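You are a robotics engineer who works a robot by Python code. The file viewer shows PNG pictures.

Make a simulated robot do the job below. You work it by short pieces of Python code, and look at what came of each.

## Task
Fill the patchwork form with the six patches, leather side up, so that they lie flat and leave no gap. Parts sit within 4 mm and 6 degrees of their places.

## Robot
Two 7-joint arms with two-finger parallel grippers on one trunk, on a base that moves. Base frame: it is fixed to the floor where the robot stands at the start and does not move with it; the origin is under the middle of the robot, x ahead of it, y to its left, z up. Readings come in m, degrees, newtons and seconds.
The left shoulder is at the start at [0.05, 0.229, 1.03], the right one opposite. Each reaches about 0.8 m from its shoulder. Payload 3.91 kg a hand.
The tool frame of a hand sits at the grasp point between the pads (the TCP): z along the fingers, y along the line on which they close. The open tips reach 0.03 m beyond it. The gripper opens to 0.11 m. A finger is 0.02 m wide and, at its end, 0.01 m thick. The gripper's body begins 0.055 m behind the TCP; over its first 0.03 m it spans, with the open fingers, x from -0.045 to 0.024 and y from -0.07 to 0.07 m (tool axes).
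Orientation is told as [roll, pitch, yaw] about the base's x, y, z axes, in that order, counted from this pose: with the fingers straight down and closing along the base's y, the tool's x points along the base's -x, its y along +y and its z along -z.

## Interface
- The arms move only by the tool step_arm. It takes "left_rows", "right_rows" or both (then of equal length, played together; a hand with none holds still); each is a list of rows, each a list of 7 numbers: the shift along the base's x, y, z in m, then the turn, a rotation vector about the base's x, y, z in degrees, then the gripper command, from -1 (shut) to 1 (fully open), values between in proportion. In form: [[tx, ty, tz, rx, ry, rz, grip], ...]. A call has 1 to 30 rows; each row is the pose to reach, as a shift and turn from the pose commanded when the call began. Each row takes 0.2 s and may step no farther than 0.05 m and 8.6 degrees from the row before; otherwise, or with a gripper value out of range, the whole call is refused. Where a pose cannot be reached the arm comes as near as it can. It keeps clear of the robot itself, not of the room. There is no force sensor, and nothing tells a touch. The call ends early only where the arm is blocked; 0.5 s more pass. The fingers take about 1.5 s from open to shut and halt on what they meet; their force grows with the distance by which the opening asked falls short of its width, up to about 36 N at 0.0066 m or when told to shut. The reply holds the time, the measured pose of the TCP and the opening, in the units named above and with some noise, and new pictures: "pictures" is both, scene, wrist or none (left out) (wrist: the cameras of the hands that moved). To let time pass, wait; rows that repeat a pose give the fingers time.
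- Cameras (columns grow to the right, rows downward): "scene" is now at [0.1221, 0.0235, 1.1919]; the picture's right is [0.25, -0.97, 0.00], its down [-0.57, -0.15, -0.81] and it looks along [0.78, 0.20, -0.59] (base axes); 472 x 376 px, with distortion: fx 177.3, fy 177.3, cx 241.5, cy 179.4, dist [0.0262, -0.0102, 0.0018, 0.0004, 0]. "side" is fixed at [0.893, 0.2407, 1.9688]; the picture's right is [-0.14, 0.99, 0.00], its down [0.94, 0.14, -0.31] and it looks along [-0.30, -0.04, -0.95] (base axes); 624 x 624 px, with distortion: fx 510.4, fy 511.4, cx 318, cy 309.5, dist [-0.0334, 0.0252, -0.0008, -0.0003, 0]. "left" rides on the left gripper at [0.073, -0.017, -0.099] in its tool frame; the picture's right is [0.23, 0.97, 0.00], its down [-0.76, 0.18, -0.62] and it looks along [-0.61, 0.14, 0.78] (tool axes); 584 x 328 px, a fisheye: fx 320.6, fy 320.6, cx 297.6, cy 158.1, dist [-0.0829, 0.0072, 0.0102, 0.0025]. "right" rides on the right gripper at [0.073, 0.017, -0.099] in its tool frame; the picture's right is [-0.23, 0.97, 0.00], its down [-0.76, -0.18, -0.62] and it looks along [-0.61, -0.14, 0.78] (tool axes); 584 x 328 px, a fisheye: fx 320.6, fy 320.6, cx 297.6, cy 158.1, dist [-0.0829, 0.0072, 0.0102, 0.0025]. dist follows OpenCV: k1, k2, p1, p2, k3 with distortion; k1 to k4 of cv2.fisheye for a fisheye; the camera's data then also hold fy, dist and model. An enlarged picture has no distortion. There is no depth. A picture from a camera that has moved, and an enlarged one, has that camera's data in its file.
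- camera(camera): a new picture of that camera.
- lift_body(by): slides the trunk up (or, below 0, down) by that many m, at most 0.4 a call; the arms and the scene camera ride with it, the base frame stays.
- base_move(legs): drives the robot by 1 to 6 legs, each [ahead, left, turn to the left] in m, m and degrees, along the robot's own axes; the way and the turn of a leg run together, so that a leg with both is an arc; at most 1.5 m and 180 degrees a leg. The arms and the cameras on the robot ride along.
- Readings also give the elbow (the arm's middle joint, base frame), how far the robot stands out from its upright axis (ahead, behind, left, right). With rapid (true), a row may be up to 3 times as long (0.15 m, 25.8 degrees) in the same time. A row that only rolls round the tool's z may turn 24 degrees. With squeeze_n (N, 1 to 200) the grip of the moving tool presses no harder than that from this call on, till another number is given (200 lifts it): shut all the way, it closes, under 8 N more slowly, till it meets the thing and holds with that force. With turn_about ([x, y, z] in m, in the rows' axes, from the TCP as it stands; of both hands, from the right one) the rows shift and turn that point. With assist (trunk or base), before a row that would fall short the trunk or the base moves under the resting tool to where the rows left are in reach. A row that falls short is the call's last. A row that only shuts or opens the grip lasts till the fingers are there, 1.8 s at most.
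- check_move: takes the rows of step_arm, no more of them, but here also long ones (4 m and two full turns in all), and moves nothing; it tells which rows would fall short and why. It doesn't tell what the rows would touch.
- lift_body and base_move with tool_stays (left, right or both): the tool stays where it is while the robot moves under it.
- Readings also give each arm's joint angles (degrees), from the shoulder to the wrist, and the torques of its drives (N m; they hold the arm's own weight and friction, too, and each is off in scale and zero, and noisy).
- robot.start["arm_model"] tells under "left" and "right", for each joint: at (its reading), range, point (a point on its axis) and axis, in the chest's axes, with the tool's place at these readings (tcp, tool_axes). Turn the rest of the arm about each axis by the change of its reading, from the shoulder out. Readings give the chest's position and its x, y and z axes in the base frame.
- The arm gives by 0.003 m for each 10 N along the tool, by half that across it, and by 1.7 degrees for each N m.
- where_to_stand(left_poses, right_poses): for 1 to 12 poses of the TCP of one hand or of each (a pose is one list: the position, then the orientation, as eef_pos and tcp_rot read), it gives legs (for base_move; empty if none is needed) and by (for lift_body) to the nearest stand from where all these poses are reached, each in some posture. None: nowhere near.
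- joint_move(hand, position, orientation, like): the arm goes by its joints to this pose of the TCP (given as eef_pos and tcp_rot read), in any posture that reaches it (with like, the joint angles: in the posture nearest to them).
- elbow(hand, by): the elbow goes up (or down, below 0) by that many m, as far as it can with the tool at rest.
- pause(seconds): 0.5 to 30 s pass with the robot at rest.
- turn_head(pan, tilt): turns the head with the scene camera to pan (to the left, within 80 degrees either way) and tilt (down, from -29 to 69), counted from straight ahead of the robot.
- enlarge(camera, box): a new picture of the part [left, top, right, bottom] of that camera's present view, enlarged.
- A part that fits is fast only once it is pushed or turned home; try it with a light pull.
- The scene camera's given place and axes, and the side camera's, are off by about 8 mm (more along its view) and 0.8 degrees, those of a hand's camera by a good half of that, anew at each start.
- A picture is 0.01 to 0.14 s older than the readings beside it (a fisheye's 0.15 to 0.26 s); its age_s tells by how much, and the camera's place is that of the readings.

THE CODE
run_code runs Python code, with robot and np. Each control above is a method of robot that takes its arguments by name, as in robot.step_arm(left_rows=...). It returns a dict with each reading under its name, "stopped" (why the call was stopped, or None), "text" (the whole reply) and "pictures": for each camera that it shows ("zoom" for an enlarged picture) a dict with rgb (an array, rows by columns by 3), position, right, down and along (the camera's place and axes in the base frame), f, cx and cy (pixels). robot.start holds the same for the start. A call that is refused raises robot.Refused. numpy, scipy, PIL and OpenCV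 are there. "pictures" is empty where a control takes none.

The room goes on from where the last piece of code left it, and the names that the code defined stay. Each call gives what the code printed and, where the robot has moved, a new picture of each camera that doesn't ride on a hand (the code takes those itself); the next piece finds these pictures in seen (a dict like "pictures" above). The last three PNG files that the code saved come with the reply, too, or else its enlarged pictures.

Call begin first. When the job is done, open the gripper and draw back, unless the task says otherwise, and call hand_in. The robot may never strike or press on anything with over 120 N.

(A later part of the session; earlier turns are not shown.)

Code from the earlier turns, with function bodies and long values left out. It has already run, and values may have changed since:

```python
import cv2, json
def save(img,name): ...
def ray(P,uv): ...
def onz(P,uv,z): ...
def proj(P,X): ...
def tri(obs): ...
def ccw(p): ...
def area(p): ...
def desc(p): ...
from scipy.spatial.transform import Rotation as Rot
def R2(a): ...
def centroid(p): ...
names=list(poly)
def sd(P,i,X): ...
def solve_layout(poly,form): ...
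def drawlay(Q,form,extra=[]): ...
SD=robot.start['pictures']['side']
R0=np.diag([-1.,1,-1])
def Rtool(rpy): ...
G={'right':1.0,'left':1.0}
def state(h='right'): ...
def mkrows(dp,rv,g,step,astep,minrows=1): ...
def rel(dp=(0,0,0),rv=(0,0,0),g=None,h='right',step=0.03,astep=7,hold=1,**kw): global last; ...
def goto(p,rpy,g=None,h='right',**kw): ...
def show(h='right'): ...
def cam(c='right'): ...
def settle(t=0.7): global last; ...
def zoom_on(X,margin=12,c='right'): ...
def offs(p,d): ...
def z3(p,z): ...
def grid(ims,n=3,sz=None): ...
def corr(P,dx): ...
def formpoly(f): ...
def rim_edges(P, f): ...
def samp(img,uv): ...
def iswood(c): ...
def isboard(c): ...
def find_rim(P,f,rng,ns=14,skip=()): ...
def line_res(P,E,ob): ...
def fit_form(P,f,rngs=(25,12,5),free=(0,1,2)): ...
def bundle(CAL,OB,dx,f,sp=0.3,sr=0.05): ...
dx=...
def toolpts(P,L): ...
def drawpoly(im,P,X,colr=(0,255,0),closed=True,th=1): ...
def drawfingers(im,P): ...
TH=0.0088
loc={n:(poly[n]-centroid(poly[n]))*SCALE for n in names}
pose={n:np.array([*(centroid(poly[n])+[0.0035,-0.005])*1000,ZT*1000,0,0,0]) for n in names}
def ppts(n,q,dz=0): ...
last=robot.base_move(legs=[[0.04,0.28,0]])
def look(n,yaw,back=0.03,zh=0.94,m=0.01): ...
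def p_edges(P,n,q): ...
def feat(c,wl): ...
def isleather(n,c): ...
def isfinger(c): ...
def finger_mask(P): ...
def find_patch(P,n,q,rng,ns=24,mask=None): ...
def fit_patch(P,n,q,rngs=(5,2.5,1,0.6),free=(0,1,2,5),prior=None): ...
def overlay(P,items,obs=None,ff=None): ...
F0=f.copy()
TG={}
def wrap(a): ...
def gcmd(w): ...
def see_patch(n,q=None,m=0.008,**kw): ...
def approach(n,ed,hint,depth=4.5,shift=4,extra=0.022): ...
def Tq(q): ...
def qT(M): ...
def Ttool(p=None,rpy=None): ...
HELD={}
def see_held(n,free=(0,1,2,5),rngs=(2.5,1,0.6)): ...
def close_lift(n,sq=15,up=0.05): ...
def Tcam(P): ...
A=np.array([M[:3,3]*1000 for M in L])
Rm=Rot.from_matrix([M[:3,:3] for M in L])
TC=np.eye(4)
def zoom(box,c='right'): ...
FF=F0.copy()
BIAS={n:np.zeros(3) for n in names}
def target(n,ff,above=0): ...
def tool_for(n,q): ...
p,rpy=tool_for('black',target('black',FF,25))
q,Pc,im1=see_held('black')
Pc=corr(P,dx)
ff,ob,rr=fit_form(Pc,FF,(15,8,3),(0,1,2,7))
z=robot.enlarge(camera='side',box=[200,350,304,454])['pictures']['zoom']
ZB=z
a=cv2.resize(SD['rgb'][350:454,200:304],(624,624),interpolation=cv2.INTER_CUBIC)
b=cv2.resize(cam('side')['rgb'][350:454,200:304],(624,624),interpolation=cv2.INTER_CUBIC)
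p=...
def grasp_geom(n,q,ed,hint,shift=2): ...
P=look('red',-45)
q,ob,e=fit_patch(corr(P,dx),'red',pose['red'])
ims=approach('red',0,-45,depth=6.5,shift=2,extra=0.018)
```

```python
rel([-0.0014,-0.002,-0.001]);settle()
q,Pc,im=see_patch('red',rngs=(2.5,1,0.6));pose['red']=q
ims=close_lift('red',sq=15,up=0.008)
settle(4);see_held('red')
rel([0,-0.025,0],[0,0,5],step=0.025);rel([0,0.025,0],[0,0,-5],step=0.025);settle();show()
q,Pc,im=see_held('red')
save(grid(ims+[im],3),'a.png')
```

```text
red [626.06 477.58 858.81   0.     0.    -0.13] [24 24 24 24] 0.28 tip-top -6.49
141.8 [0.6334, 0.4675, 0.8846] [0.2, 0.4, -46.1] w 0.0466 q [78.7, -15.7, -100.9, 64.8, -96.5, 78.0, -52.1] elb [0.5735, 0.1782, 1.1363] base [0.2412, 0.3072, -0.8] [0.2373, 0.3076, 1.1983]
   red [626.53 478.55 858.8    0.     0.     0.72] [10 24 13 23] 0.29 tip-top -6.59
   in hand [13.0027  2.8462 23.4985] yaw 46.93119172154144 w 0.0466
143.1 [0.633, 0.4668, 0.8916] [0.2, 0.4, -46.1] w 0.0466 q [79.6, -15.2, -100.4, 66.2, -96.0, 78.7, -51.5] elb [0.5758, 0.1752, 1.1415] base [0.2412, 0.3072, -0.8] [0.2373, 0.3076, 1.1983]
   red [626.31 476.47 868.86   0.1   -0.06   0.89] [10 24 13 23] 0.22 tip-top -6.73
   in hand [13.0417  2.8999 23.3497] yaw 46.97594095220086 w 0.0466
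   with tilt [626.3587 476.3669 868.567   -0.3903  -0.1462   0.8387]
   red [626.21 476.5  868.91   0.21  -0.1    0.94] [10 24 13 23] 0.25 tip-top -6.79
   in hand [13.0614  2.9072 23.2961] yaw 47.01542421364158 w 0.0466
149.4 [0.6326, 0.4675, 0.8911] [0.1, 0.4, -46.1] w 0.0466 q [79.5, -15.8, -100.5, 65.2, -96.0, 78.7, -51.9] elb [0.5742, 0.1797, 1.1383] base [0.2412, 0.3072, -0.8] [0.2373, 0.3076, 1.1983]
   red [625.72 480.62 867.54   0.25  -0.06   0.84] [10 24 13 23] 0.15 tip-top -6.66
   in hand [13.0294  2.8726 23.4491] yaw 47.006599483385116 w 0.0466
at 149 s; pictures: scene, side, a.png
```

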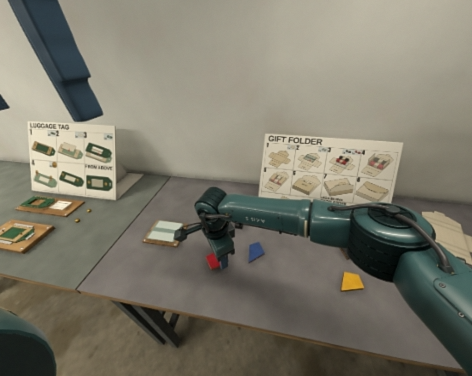

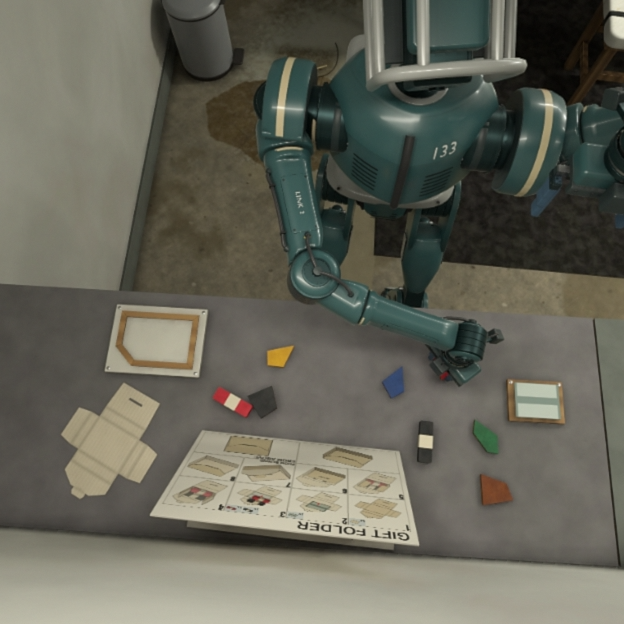

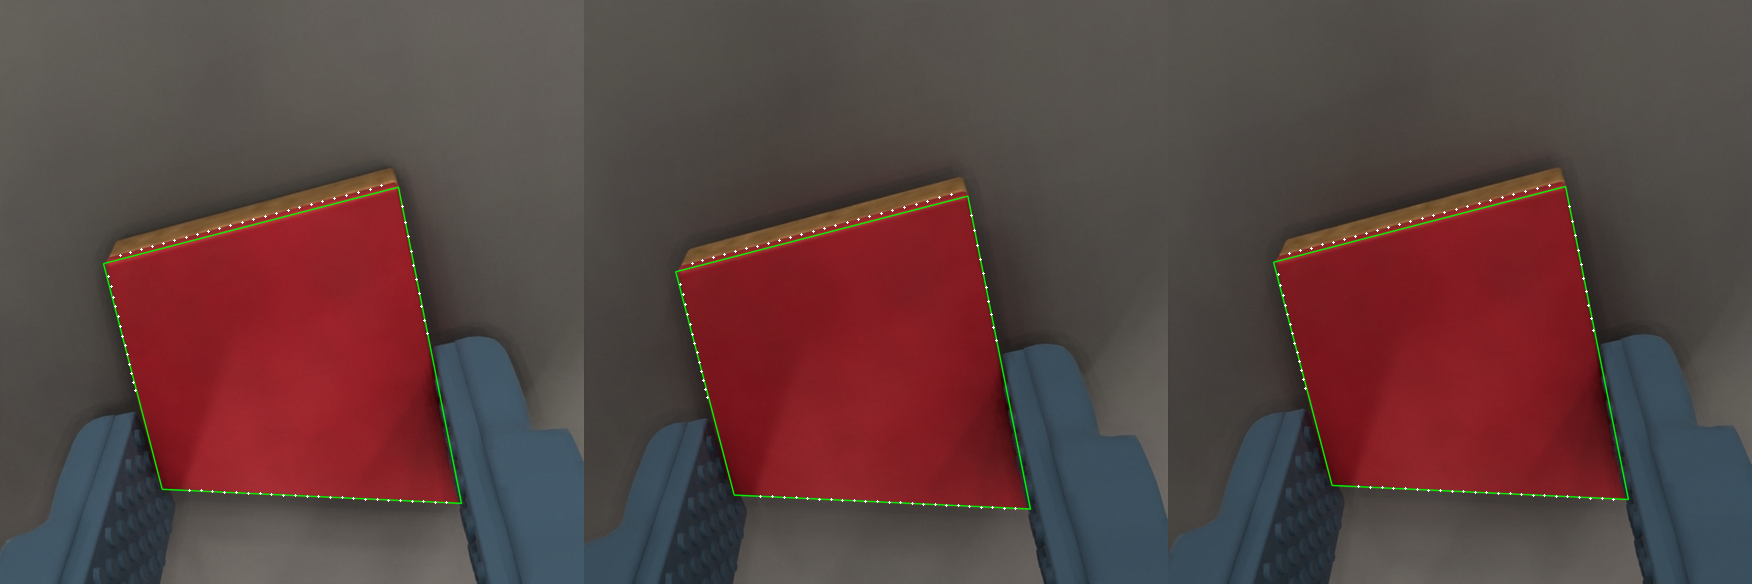

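```python
def glide(p,rpy,v=0.018,w=4.0):
    # smooth start and stop
    global last
    p0,r0=state()
    if np.isscalar(rpy): rpy=[0,0,rpy]
    rv=np.degrees(Rot.from_matrix(Rtool(rpy)@Rtool(r0).T).as_rotvec());dp=np.array(p)-p0
    n=max(3,int(np.ceil(1.57*max(np.linalg.norm(dp)/v,np.linalg.norm(rv)/w))))
    k=int(np.ceil(n/28));n=int(np.ceil(n/k))
    for j in range(k):
        s=(1-np.cos(np.pi*np.arange(1,n+1)/n))/2
        rows=[[*map(float,dp/k*a),*map(float,rv/k*a),G['right']] for a in s]
        last=robot.step_arm(right_rows=rows+[rows[-1]])
        if last['stopped']: print('STOPPED',last['stopped']);break
        if G['right']==-1 and last['right_grip_width']<0.02 and HOLD[0]: raise RuntimeError('lost it')
HOLD=[True]
def see_form(box=None):
    global FF
    P=zoom_on(z3(offs(formpoly(FF),0.018),FF[7]/1000),margin=0) if box is None else zoom(box)
    Pc=corr(P,dx)
    ff,ob,rr=fit_form(Pc,FF,(12,6,3),(0,1,2,7));print('   form',ff[[0,1,2,7]],np.bincount(ob[:,0].astype(int)),round(rr.std(),2))
    return ff,Pc,ob
p0,_=state()
glide([p0[0],p0[1],0.912],-46)
glide([0.64,0.25,0.912],-20);show()
glide([0.64,0.05,0.912],4);show()
BIAS['red']=np.array([-0.4,0.4,0])
p,rpy=tool_for('red',target('red',FF,14));print(p,rpy)
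glide(p,rpy[2]);settle();show()
q,Pc,im1=see_held('red')
ff,Pc,ob=see_form()
save(grid([im1,overlay(Pc,[('red',target('red',ff))],[ob],ff)],2),'a.png')
```

```text
154.6 [0.639, 0.248, 0.9143] [-0.3, 0.3, -19.8] w 0.0466 q [86.1, 24.6, -102.6, 104.6, -96.8, 77.3, -79.5] elb [0.5732, -0.0387, 1.1736] base [0.2412, 0.3072, -0.8] [0.2373, 0.3076, 1.1983]
158.5 [0.6394, 0.0514, 0.911] [0.1, -0.2, 3.9] w 0.0466 q [90.2, 58.1, -108.8, 113.8, -97.8, 72.7, -127.4] elb [0.4651, -0.1737, 1.1918] base [0.2412, 0.3072, -0.8] [0.2378, 0.3066, 1.1979]
[ 0.6486 -0.1147  0.9078] [-0.0774  0.315   3.7055]
162.8 [0.6491, -0.1164, 0.9069] [0.1, -0.2, 3.9] w 0.0466 q [88.6, 74.9, -106.8, 99.6, -93.4, 71.9, -159.1] elb [0.3823, -0.2175, 1.1881] base [0.2412, 0.3072, -0.8] [0.2378, 0.3067, 1.1979]
   red [ 636.51 -113.73  882.33    0.21   -0.5    50.91] [10 24 13 23] 0.33 tip-top -6.53
   in hand [13.0648  2.875  23.4126] yaw 47.0308704043328 w 0.0466
   form [609.3561 -93.268    4.8702 864.0045] [12 10  0  7 14 11 10  7 14 14] 0.19
at 163 s; pictures: scene, side, a.png
```

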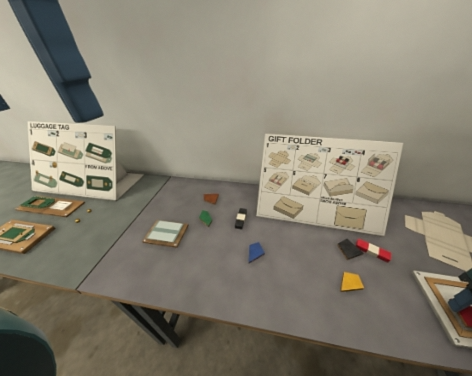

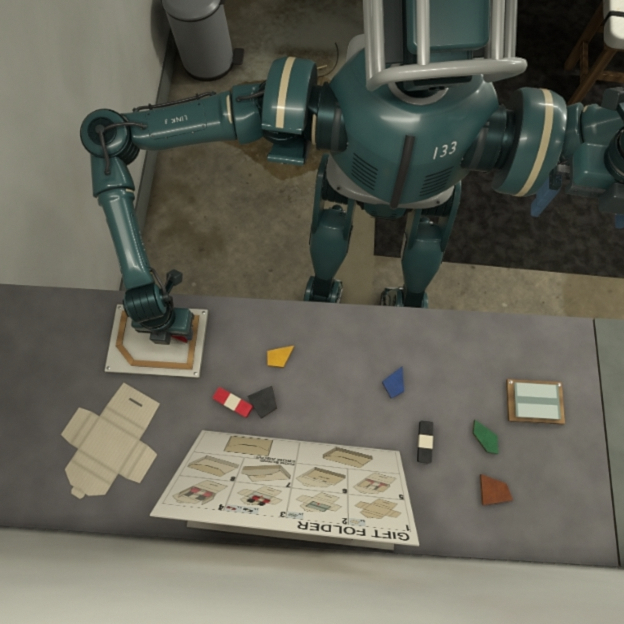

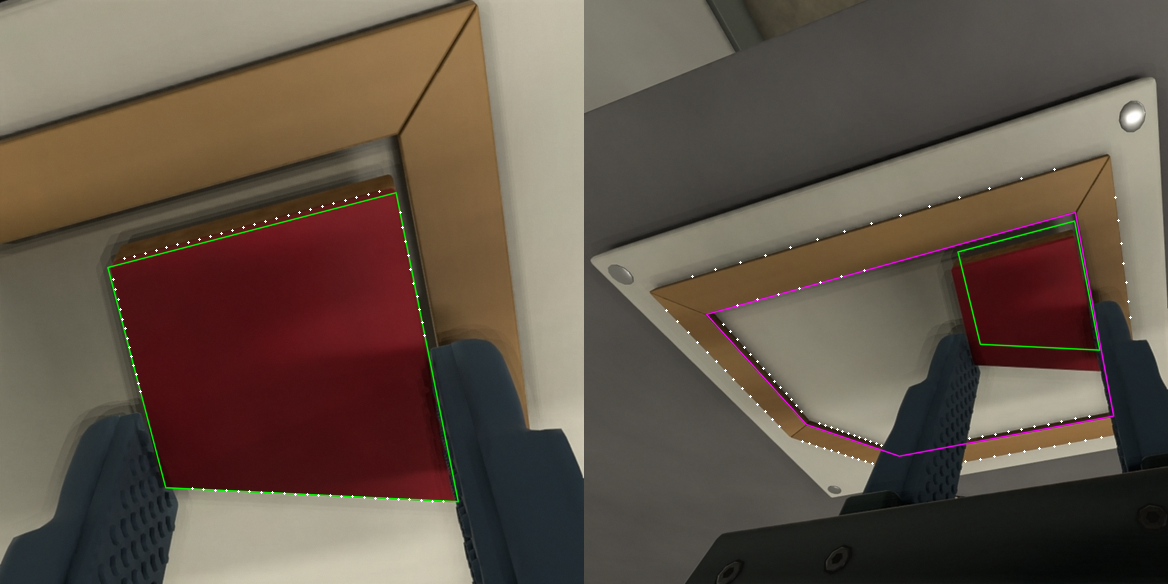

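```python
def err(n,above):
    ff,Pc,ob=see_form()
    q=qT(Ttool(Pc['tcp'],Pc['rpy'])@HELD[n]);t=target(n,ff,above)
    e=np.r_[t[:3]-q[:3],wrap(t[5]-q[5])]
    print('   err',np.round(e,2),'bottom over floor %.1f'%(above-e[2]),'tilt',np.round(q[3:5],2),'tq',last['right_joint torques'][:4],'w',last['right_grip_width'])
    return e,q,ff,Pc,ob
def corr_move(n,e,q,Pc,gain=1.0,step=0.003):
    d=(q[:2]/1000-Pc['tcp'][:2]); dxy=e[:2]/1000+d-R2(e[3])@d
    rel(np.r_[dxy,e[2]/1000]*gain,[0,0,e[3]*gain],step=step);settle()
def servo(n,above,tol=0.5,ztol=1.0,it=5):
    for i in range(it+1):
        e,q,ff,Pc,ob=err(n,above)
        if (np.abs(e[:2]).max()<tol and abs(e[2])<ztol and abs(e[3])<0.5) or i==it: break
        corr_move(n,e,q,Pc,1.0 if i==0 else 0.8)
    return e,q,ff,Pc,ob
e,q,ff,Pc,ob=servo('red',5.5)
```

```text
form [609.3509 -93.2671   4.8696 864.0023] [12 10  0  7 14 11 10  7 14 14] 0.19
   err [-1.35  0.93 -7.06 -0.13] bottom over floor 12.6 tilt [ 0.21 -0.5 ] tq [8.06, -0.34, 5.12, -1.0] w 0.0466
   form [609.8618 -93.2574   4.7632 865.2014] [11 10  0  7 14 11 11  6 14 14] 0.19
   err [ 1.03 -0.13 -0.26 -0.17] bottom over floor 5.8 tilt [ 0.26 -0.51] tq [8.14, 0.49, 5.09, -1.05] w 0.0466
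   form [610.4111 -93.7887   4.7337 864.9735] [11 10  0  7 14 11 10  6 14 14] 0.2
   err [ 0.01 -0.39 -0.26  0.32] bottom over floor 5.8 tilt [ 0.29 -0.58] tq [7.96, 0.19, 5.01, -0.94] w 0.0466
at 166 s; pictures: scene, side, 291_zoom.png, 295_zoom.png, 299_zoom.png
```

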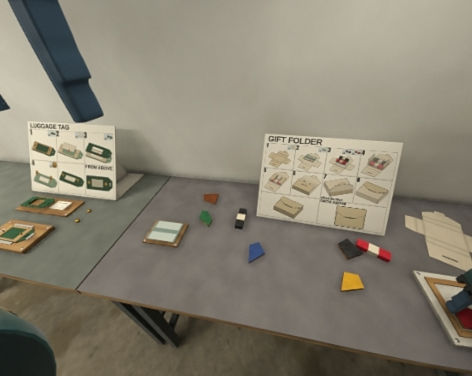

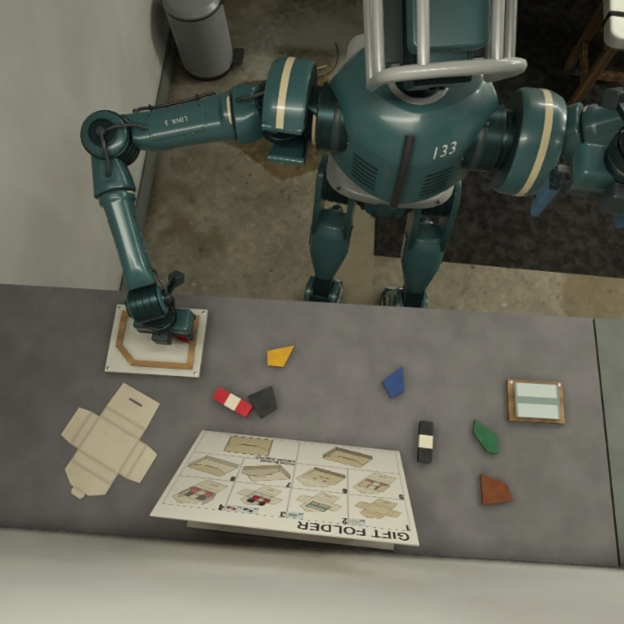

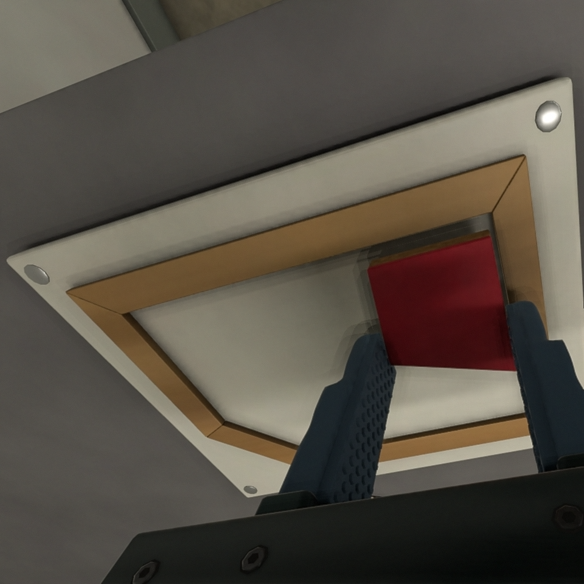

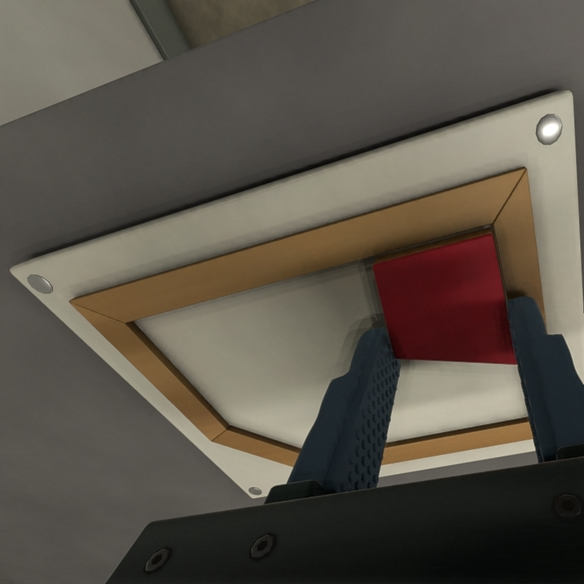

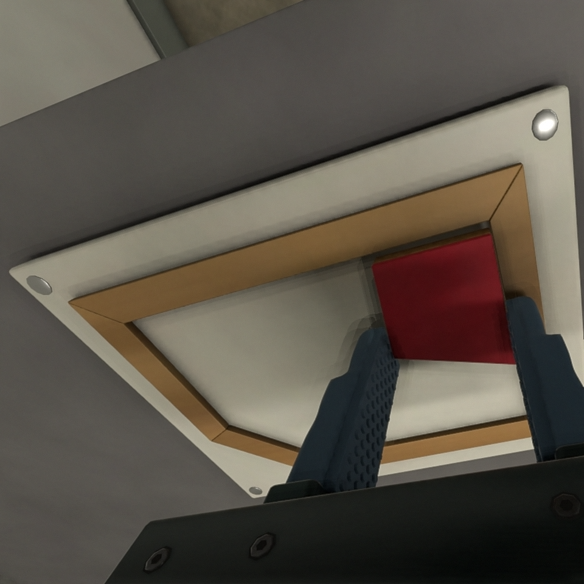

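```python
rel([0.0003,-0.0002,-0.0045],step=0.0015);settle()
e,q,ff,Pc,ob=err('red',1.0)
q,Pc2,im1=see_held('red')
save(grid([im1,overlay(Pc,[('red',target('red',ff))],[ob],ff)],2),'a.png')
```

```text
form [609.4604 -93.8236   4.8053 865.5544] [11 10  0  7 14 11 10  6 14 14] 0.21
   err [-0.06 -0.49 -0.7   0.35] bottom over floor 1.7 tilt [ 0.22 -0.5 ] tq [7.74, 0.24, 4.69, -0.82] w 0.0466
   red [ 635.23 -112.83  873.21    0.39   -0.56   50.45] [10 24 13 23] 0.22 tip-top -6.72
   in hand [13.1322  2.941  23.2286] yaw 47.11473232584538 w 0.0466
at 168 s; pictures: scene, side, a.png
```

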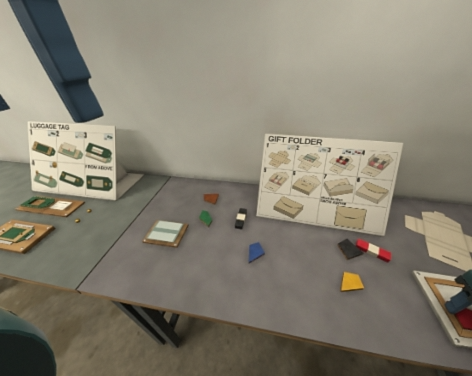

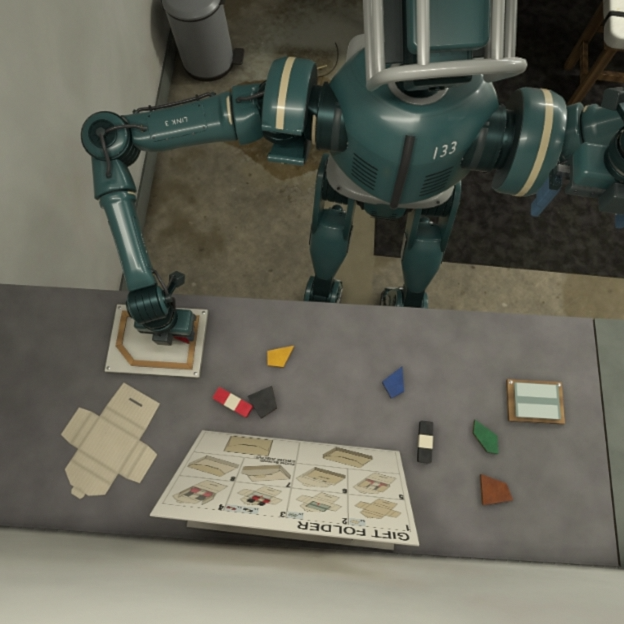

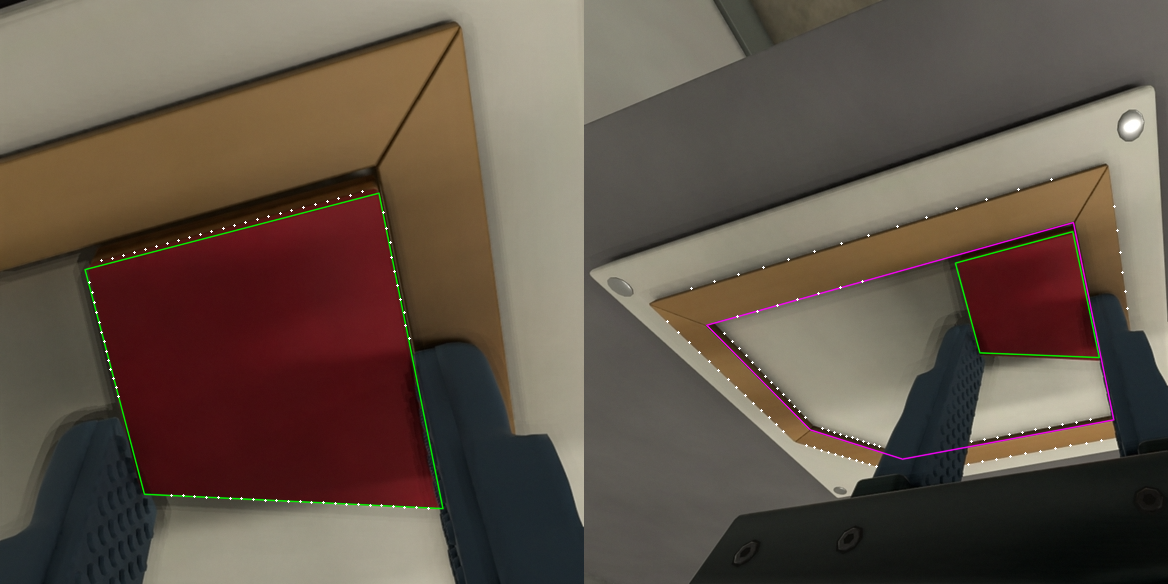

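```python
PLACED={}
def to_form(q,ff): return np.r_[R2(-ff[2])@(q[:2]-ff[:2]),wrap(q[5]-ff[2])]
def from_form(t,ff): return np.r_[R2(ff[2])@t[:2]+ff[:2],ff[7]-ff[8]+TH*1000,0,0,t[2]+ff[2]]
def release(n,extra=0.007,up=0.04):
    w=last['right_grip_width'];rel(g=gcmd(w+extra),hold=3);HOLD[0]=False;settle();show()
    rel([0,0,0.012],step=0.003);rel([0,0,up-0.012],step=0.01);settle()
    PLACED[n]=TG[n]+BIAS[n]
def inspect(ns=None):
    ff,Pc,ob=see_form();ims=[];items=[]
    for n in ns or PLACED:
        q0=from_form(PLACED[n],ff)
        q,P2,im=see_patch(n,q0,rngs=(2,1,0.6),m=0.006,free=(0,1,5))
        q6=fit_patch(P2,n,q,rngs=(0.8,0.6),free=range(6))[0]
        # both pictures are of the same moment; take out any difference of the camera's reported place
        sh=(P2['position']-Pc['position'])*1000
        PLACED[n]=to_form(q-np.r_[sh,0,0,0],ff);d=PLACED[n]-TG[n];d[2]=wrap(d[2])
        print(n,'off its place',np.round(d,2),'free fit: dz %.1f tilt'%(q6[2]-q0[2]),np.round(q6[3:5],1),'sh',np.round(sh,1));ims.append(im);items.append((n,q))
    return [overlay(Pc,items,None,ff)]+ims
release('red')
rel(g=1,hold=2);settle()
save(grid(inspect(),2),'a.png')
```

```text
169.6 [0.6482, -0.1139, 0.8955] [0.2, -0.3, 3.4] w 0.0534 q [87.2, 74.5, -107.2, 99.2, -94.0, 70.3, -158.3] elb [0.3832, -0.2179, 1.1882] base [0.2412, 0.3072, -0.8] [0.2376, 0.3067, 1.1979]
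   form [610.1568 -94.1461   4.7403 864.6609] [ 3 14  5  8 14  3 14 13 14 14] 0.16
   red [ 636.55 -113.69  870.43    0.      0.     50.32] [24 24 24 24] 1.83 tip-top 35.08
red off its place [ 0.23  0.39 -0.33] free fit: dz 1.7 tilt [-0.8 -0.2] sh [0. 0. 0.]
at 175 s; pictures: scene, side, a.png
```

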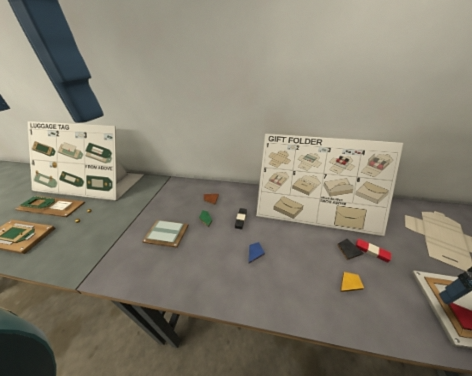

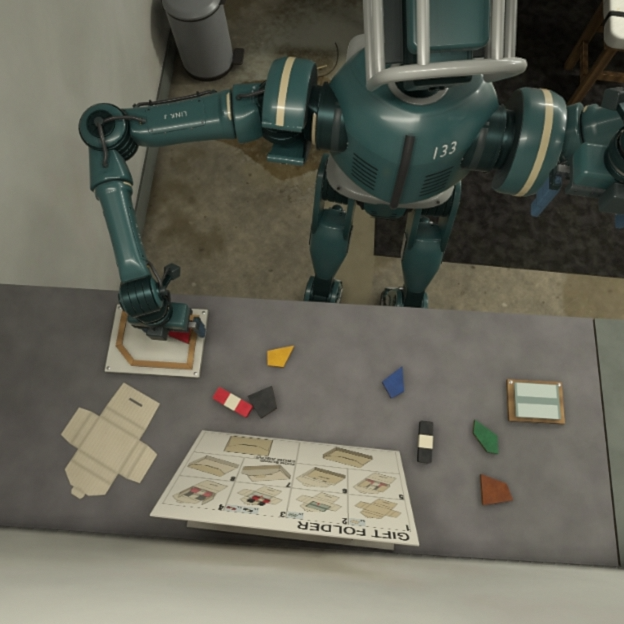

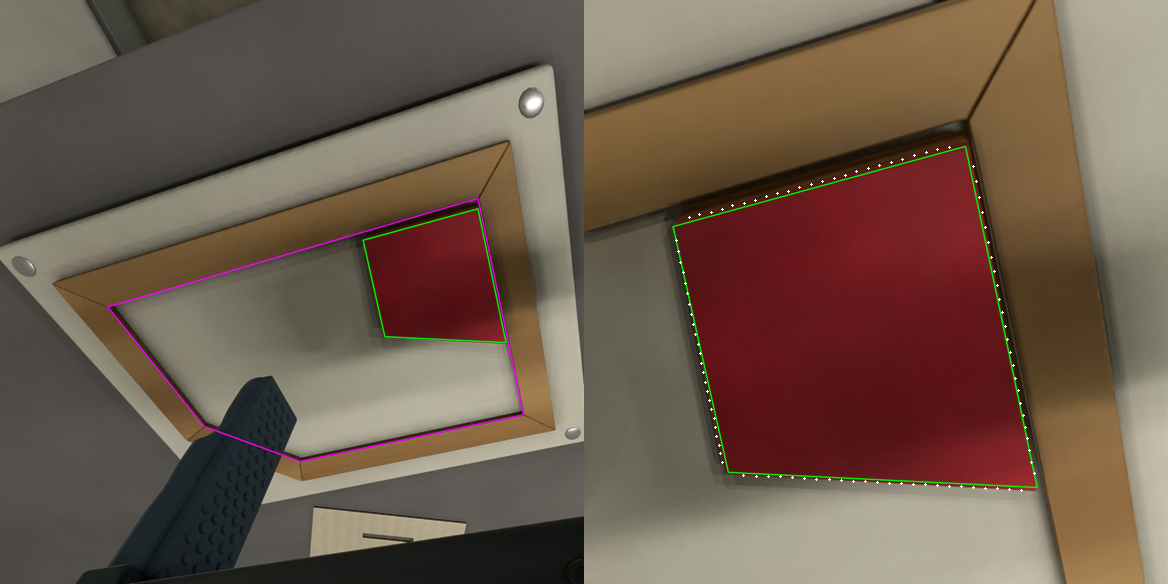

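```python
goto([0.70,-0.07,0.95],-90);goto([0.70,-0.135,0.93],-200);settle();show()
ims=inspect()
save(grid(ims,2),'a.png')
goto([0.68,0.0,0.97],-100);
pb=onz(ZB,[(366,409),(462,349),(432,213),(286,274)],0.855)[:,:2]
pose['black']=np.r_[(centroid(pb)+[0.002,-0.0055])*1000,859.5,0,0,desc(pb)[2][2]-desc(loc['black'])[2][2]];print(pose['black'])
P=look('black',-60,back=0.03,zh=0.94,m=0.03);q,ob,e=fit_patch(corr(P,dx),'black',pose['black']);print(q,e);pose['black']=q
Pc=corr(P,dx);im=overlay(Pc,[('black',q)],[ob])
g,yaw,w=grasp_geom('black',q,2,-60,3);print(g,yaw,w)
def footprint(g,yaw,w):
    return [np.array([[x,sg*(w/2+y)] for x,y in ((-0.01,0),(0.01,0),(0.01,0.011),(-0.01,0.011))])@R2(yaw).T+g for sg in (1,-1)]
for fp in footprint(g,yaw,w+0.016): drawpoly(im,Pc,z3(fp,0.86),(0,255,255))
save(im,'b.png')
```

```text
182.9 [0.7002, -0.1341, 0.9288] [-0.1, -0.3, 160.2] w 0.1096 q [82.6, 68.1, -95.0, 85.8, -91.7, 78.0, 37.3] elb [0.4193, -0.2031, 1.1847] base [0.2412, 0.3072, -0.8] [0.2366, 0.3079, 1.2023]
   form [609.2295 -93.0089   4.7525 864.7034] [14 14  6  6 14 14 14 14 11 14] 0.17
   red [ 636.48 -112.89  870.47    0.      0.     49.63] [24 24 24 24] 0.48 tip-top 28.54
red off its place [ 1.05 -0.02 -1.03] free fit: dz 0.1 tilt [0.3 0.6] sh [0. 0. 0.]
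[762.4393  97.3327 859.5      0.       0.       5.4   ]
189.0 [0.7477, 0.1236, 0.9408] [0.2, 0.1, -60.0] w 0.1096 q [82.4, 36.7, -91.7, 87.0, -95.8, 83.3, -69.7] elb [0.5426, -0.0916, 1.1682] base [0.2412, 0.3072, -0.8] [0.2365, 0.3078, 1.2023]
[763.3359  98.9981 860.75     0.       0.       5.9823] 0.2566309772218043
[0.7744 0.0869] -58.17230316953473 0.055371044005688236
at 189 s; pictures: scene, side, a.png, b.png
```

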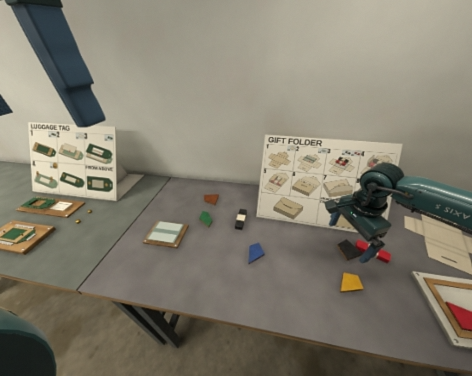

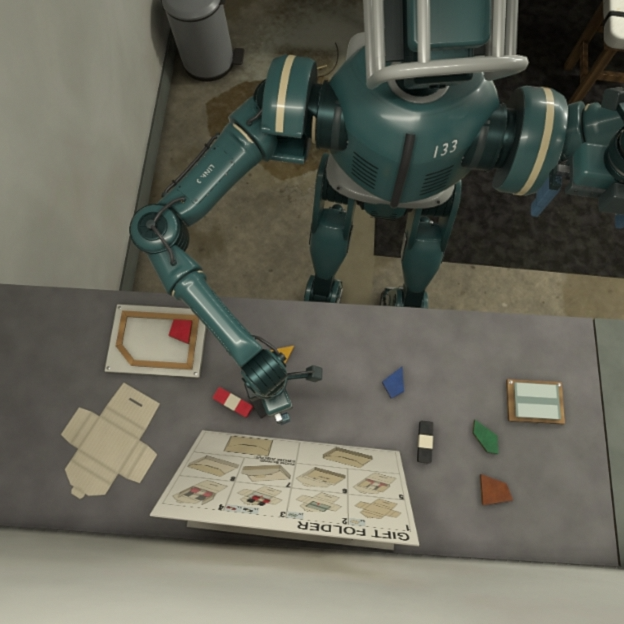

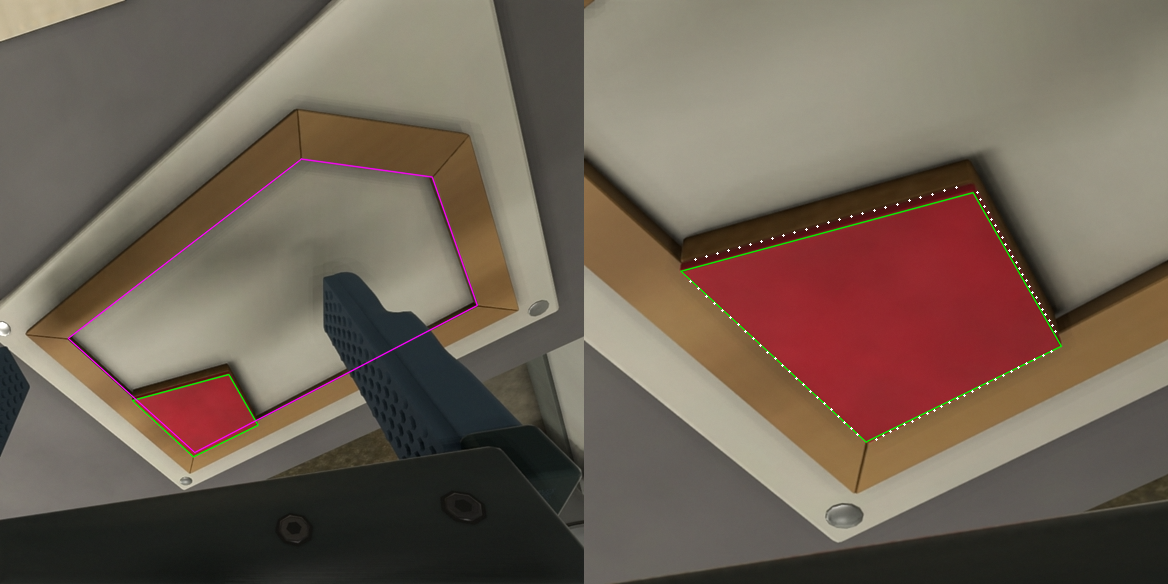

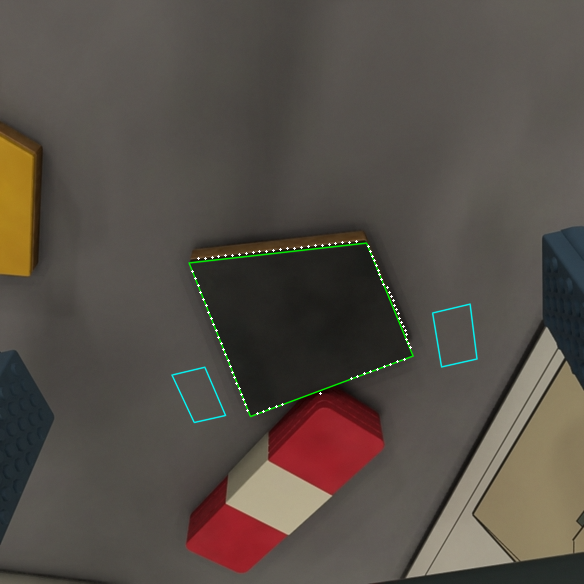

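```python
def pick(n,ed,hint,depth=6.5,shift=2,extra=0.016,up=0.008,sq=15):
    ims=approach(n,ed,hint,depth,shift,extra)
    for i in range(2):
        q=pose[n];Pc=LASTP[0]
        g,yaw,w=grasp_geom(n,q,ed,hint,shift)
        d=np.r_[g-Pc['tcp'][:2],(q[2]-depth)/1000+0.03-Pc['tcp'][2]]
        if np.abs(d[:2]).max()<0.001 and abs(d[2])<0.0007: break
        rel(d,step=0.003);settle()
        pose[n],Pc,im=see_patch(n,rngs=(2.5,1,0.6))
    ims2=close_lift(n,sq=sq,up=up);HOLD[0]=True
    return [ims[1]]+ims2
LASTP=[None]
_sp=see_patch
def see_patch(*a,**k):
    r=_sp(*a,**k);LASTP[0]=r[1];return r
ims=pick('black',2,-60,shift=3)
save(grid(ims,3),'a.png')
```

```text
grasp [0.7744 0.0869] -58.17230316953473 0.055371044005688236
   black [763.79  97.09 859.45   0.     0.     5.89] [24 24 24  9] 0.09 tip-top 10.71
193.7 [0.7743, 0.0841, 0.8837] [-0.1, 0.0, -57.9] w 0.0715 q [77.0, 36.0, -92.9, 75.8, -97.8, 77.3, -81.5] elb [0.5393, -0.0906, 1.1403] base [0.2412, 0.3072, -0.8] [0.2366, 0.3079, 1.2023]
   black [762.71  97.88 860.3    0.     0.     5.87] [24 24 24 10] 0.07 tip-top -7.01
left to go [-0.1632  1.7212] -0.3015709096595103
   black [764.28  97.23 859.31   0.     0.     6.06] [24 24 24  8] 0.04 tip-top -6.9
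197.8 [0.7747, 0.0865, 0.882] [-0.1, 0.0, -58.5] w 0.0554 q [77.0, 35.7, -92.9, 75.7, -97.8, 77.4, -80.9] elb [0.5424, -0.0901, 1.1427] base [0.2412, 0.3072, -0.8] [0.2366, 0.3079, 1.2023]
   black [764.22  99.18 861.11   0.05  -0.09   6.06] [17 24 13  6] 0.08 tip-top -6.83
   in hand [16.3447 -2.7815 23.1682] yaw 64.50130112358227 w 0.0554
199.4 [0.7752, 0.0864, 0.8907] [-0.1, 0.1, -58.5] w 0.0551 q [77.8, 36.1, -92.6, 76.5, -97.5, 78.3, -80.6] elb [0.5391, -0.091, 1.1458] base [0.2412, 0.3072, -0.8] [0.2366, 0.3079, 1.2023]
   black [763.13  97.96 867.57   0.18  -0.03   5.94] [16 24 12 10] 0.17 tip-top -7.01
   in hand [16.3642 -2.7254 22.9882] yaw 64.4035703901242 w 0.0551
   with tilt [763.04    98.1614 868.6077   0.0447  -2.7281   6.6106]
at 199 s; pictures: scene, side, a.png
```

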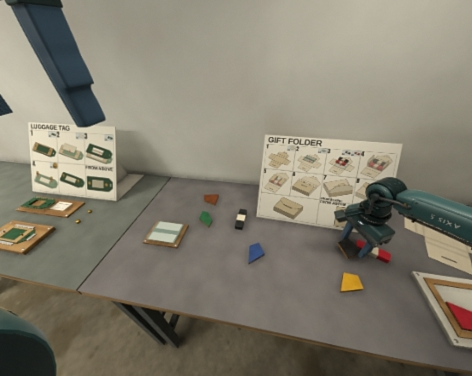

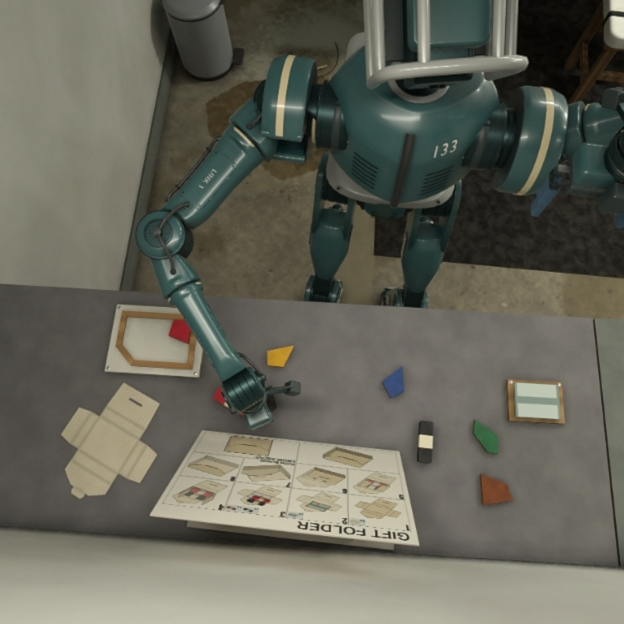

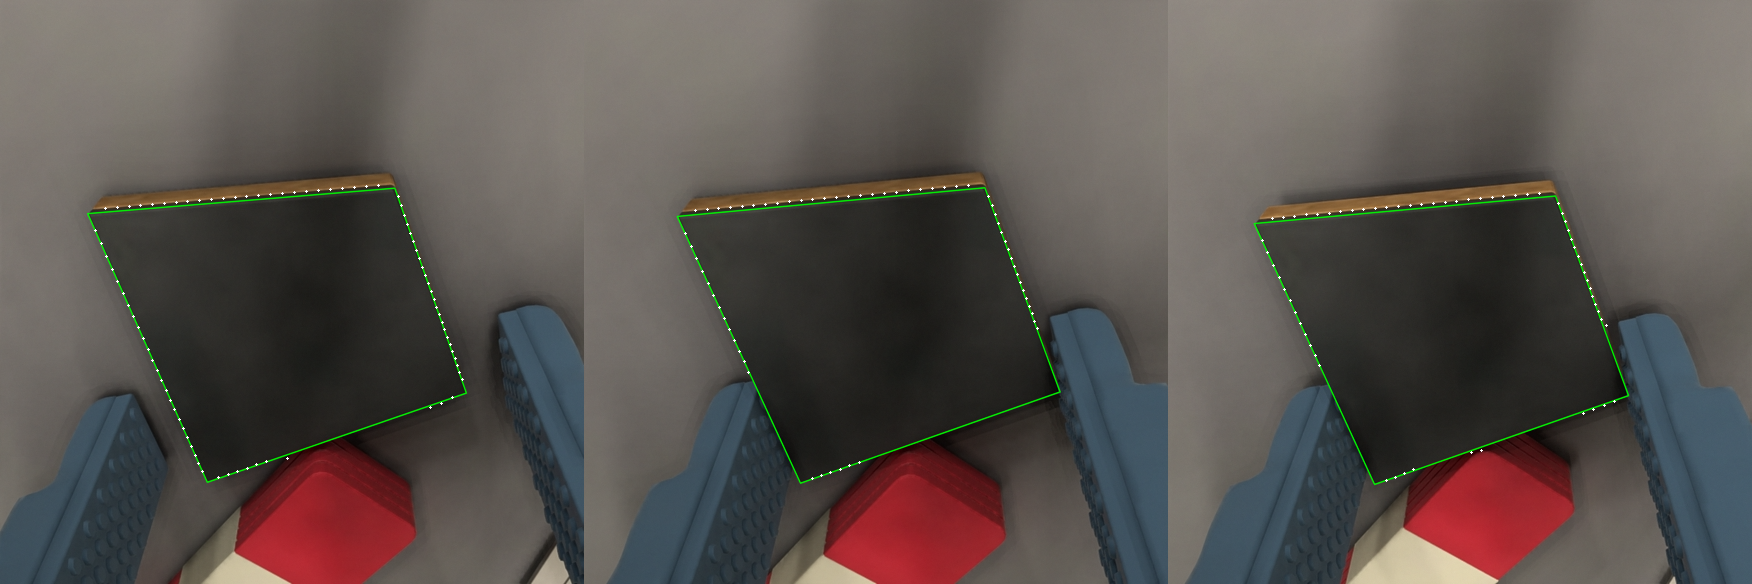

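```python
p0,r0=state()
glide(p0+[-0.012,0.010,0.003],r0[2]);glide(p0+[-0.02,0.012,0.026],r0[2]);settle()
q,Pc,im0=see_held('black');print(fit_patch(Pc,'black',q,rngs=(1,0.6),free=range(6))[0])
BIAS['black']=np.array([0.3,0.3,0])
p,rpy=tool_for('black',target('black',FF,20));print(p,rpy)
glide([0.70,0.02,0.916],-25)
glide(p,rpy[2]);settle();show()
q,Pc,im1=see_held('black');print(fit_patch(Pc,'black',q,rngs=(1,0.6),free=range(6))[0])
e,q,ff,Pc,ob=servo('black',12)
save(grid([im0,im1,overlay(Pc,[('black',target('black',ff)),('red',from_form(PLACED['red'],ff))],[ob],ff)],3),'a.png')
```

```text
black [743.53 111.3  894.75   0.16  -0.15   6.55] [17 24 12 24] 0.02 tip-top -6.82
   in hand [16.3572 -2.7442 23.153 ] yaw 64.51201958758497 w 0.0551
[743.5348 111.3047 894.7618   0.1504  -0.0488   6.4916]
[ 0.701  -0.1137  0.9136] [-0.2584 -0.1515 -4.7476]
208.7 [0.7009, -0.1139, 0.9135] [0.1, 0.2, -4.8] w 0.0551 q [80.2, 66.5, -94.7, 87.6, -93.4, 76.3, -154.0] elb [0.4227, -0.2011, 1.1763] base [0.2412, 0.3072, -0.8] [0.2371, 0.3072, 1.2023]
   black [ 684.01 -115.14  892.45    0.39    0.32   59.66] [17 24 13 24] 0.02 tip-top -6.9
   in hand [16.3669 -2.7765 23.1408] yaw 64.47805781003731 w 0.0551
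[ 684.0152 -115.1366  892.4296    0.3377    0.2402   59.6736]
   form [608.9887 -93.5619   4.6849 866.0993] [14  2  1 10 14 14  0 13 14 14] 0.2
   err [ 0.04 -0.53 -8.58 -0.01] bottom over floor 20.6 tilt [0.39 0.32] tq [9.85, 1.55, 5.14, -0.92] w 0.0551
   form [609.2701 -92.0668   4.6741 865.3718] [14  0  1 10 14 14  8 14 14 14] 0.25
   err [-0.44  0.45 -0.71 -0.02] bottom over floor 12.7 tilt [0.44 0.2 ] tq [9.82, 1.83, 5.17, -1.02] w 0.0551
at 210 s; pictures: scene, side, a.png
```

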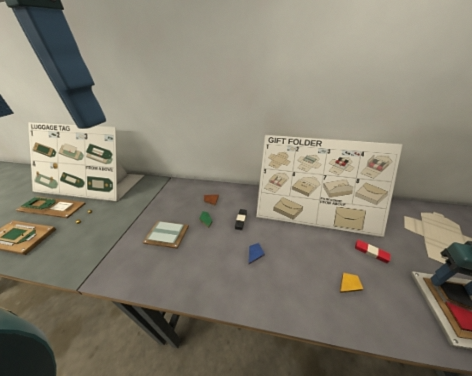

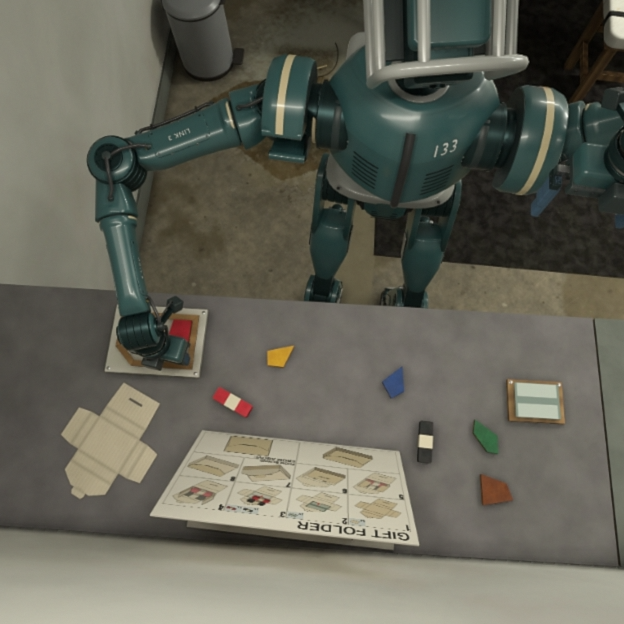

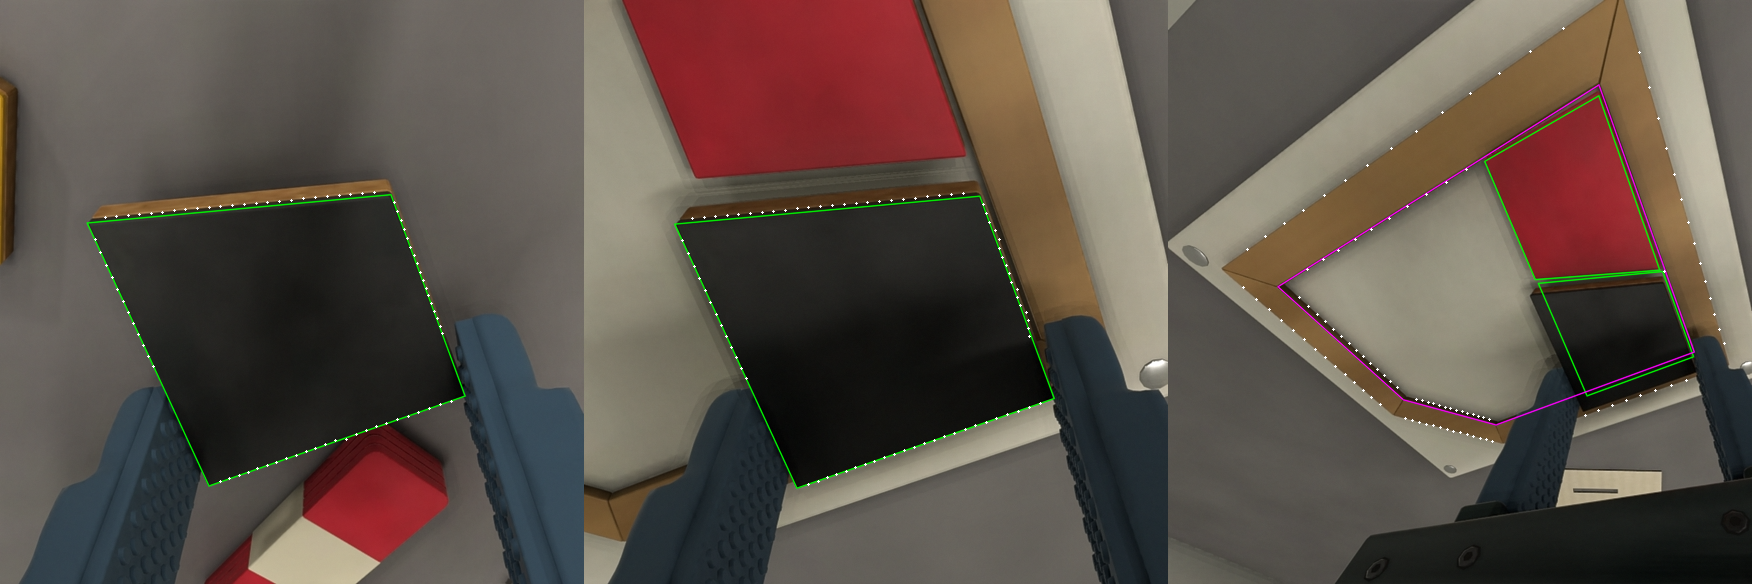

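```python
rel([0,0,-0.0072],step=0.002);settle()
e,q,ff,Pc,ob=servo('black',5.2,tol=0.55,ztol=1.2,it=4)
if np.abs(e[:2]).max()<0.7:
    rel([e[0]*0.0005,e[1]*0.0005,(e[2]-3.8)/1000],step=0.0015);settle()
    e,q,ff,Pc,ob=err('black',1.2)
q,Pc2,im1=see_held('black');print(fit_patch(Pc2,'black',q,rngs=(1,0.6),free=range(6))[0])
save(grid([im1,overlay(Pc,[('black',target('black',ff))],[ob],ff)],2),'a.png')
```

```text
form [609.4601 -93.6696   4.6863 864.9227] [14  1  0 10 14 14  8 13 14 14] 0.33
   err [ 0.05 -0.64  0.17 -0.01] bottom over floor 5.0 tilt [0.39 0.24] tq [10.02, 1.86, 5.08, -0.92] w 0.0551
   form [608.8641 -92.1214   4.7586 866.0324] [14  0  0 10 14 14  8 14 14 14] 0.24
   err [-0.26  0.48  0.07  0.01] bottom over floor 5.1 tilt [0.42 0.33] tq [9.72, 1.56, 5.08, -0.89] w 0.0551
   form [609.3193 -93.8668   4.7679 865.3509] [14  1  0 10 14 14  8 13 14 14] 0.36
   err [ 0.07 -0.33 -0.91 -0.02] bottom over floor 2.1 tilt [0.54 0.28] tq [8.62, 1.01, 4.25, -0.82] w 0.0551
   black [ 684.38 -115.79  872.89    0.67    0.26   59.64] [16 24 13 24] 0.42 tip-top -6.55
   in hand [16.305  -3.0275 23.4749] yaw 64.36808263870444 w 0.0551
[ 684.4779 -115.9122  872.5681    0.7067   -0.5645   59.8145]
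at 215 s; pictures: scene, side, a.png
```

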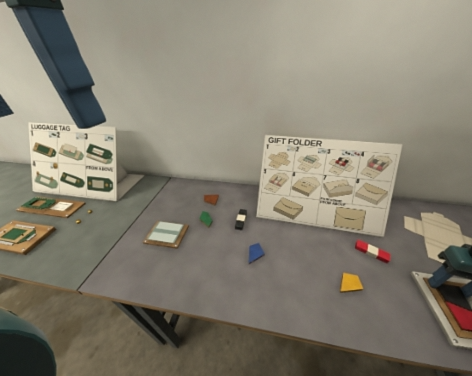

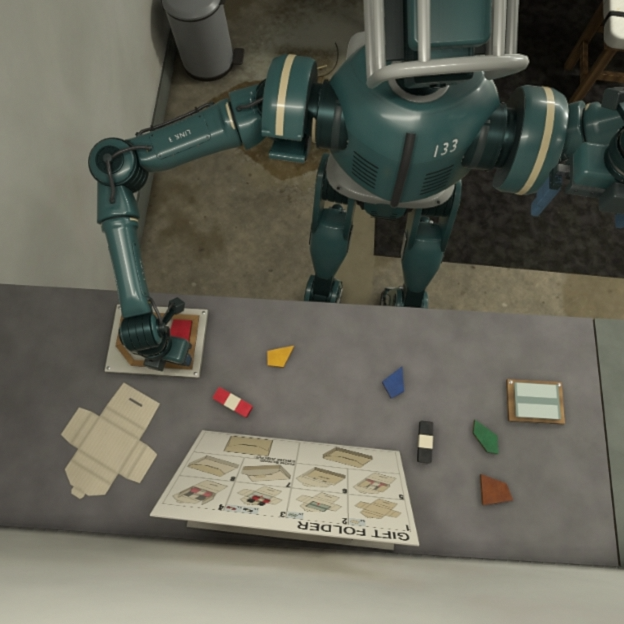

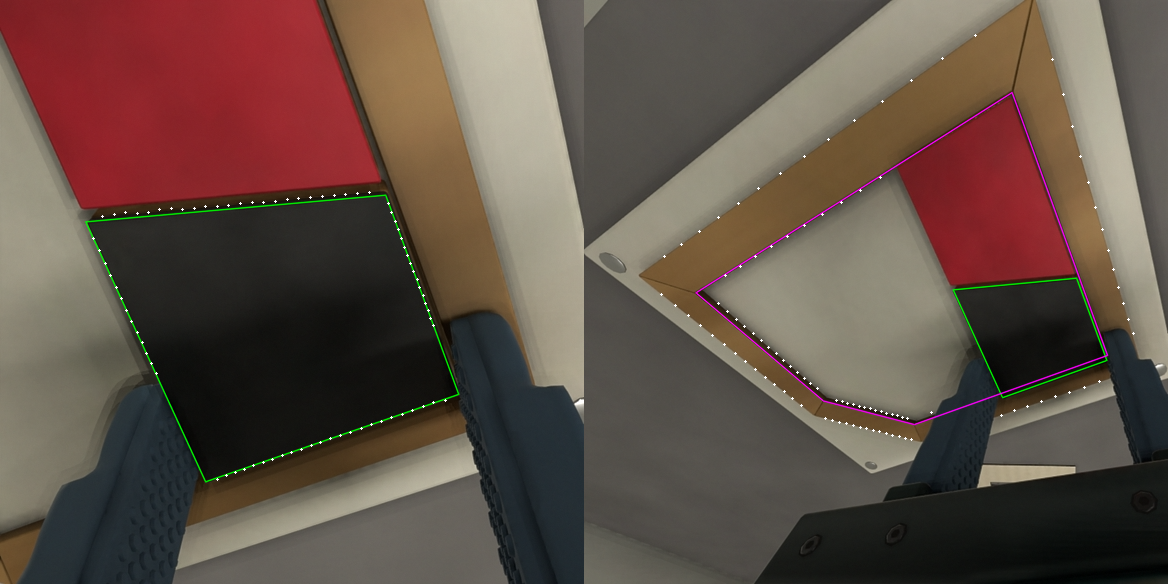

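```python
rel([0,0,0.0007]);
release('black')
goto([0.66,-0.125,0.94],0,g=1);settle()
ims=inspect()
goto([0.69,-0.135,0.94],-170);settle()
ims+=inspect()
save(grid(ims,3),'a.png')
```

```text
217.6 [0.7006, -0.1132, 0.8963] [0.2, 0.0, -4.8] w 0.0625 q [78.0, 65.9, -95.1, 86.4, -93.8, 73.6, -154.3] elb [0.4252, -0.1991, 1.1681] base [0.2412, 0.3072, -0.8] [0.2369, 0.3072, 1.2024]
   form [610.5618 -92.6247   4.7848 865.4504] [ 4  7  0 10 14  5 14 14 14 14] 0.19
   red [ 636.91 -112.02  871.22    0.      0.     50.92] [24 24 24 24] 1.97 tip-top 39.24
red off its place [0.18 0.52 0.22] free fit: dz 2.4 tilt [ 0.7 -0.1] sh [0. 0. 0.]
   black [ 685.53 -114.05  871.22    0.      0.     59.44] [24 24 22 24] 2.08 tip-top 39.24
black off its place [ 0.22  0.86 -0.31] free fit: dz 3.2 tilt [0.2 0.3] sh [0. 0. 0.]
   form [608.8725 -91.8504   4.8366 865.6024] [14  7  0 10  2 14 14 14 14  4] 0.16
   red [ 635.83 -111.76  871.37    0.      0.     50.09] [24 24 24 24] 1.08 tip-top 41.97
red off its place [ 0.72 -0.06 -0.66] free fit: dz 1.3 tilt [ 0.6 -0. ] sh [0. 0. 0.]
   black [ 684.87 -114.29  871.37    0.      0.     59.26] [24  0 24 24] 0.3 tip-top 41.97
black off its place [ 1.12 -0.31 -0.54] free fit: dz 2.0 tilt [-0.3 -0.4] sh [0. 0. 0.]
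at 228 s; pictures: scene, side, a.png
```

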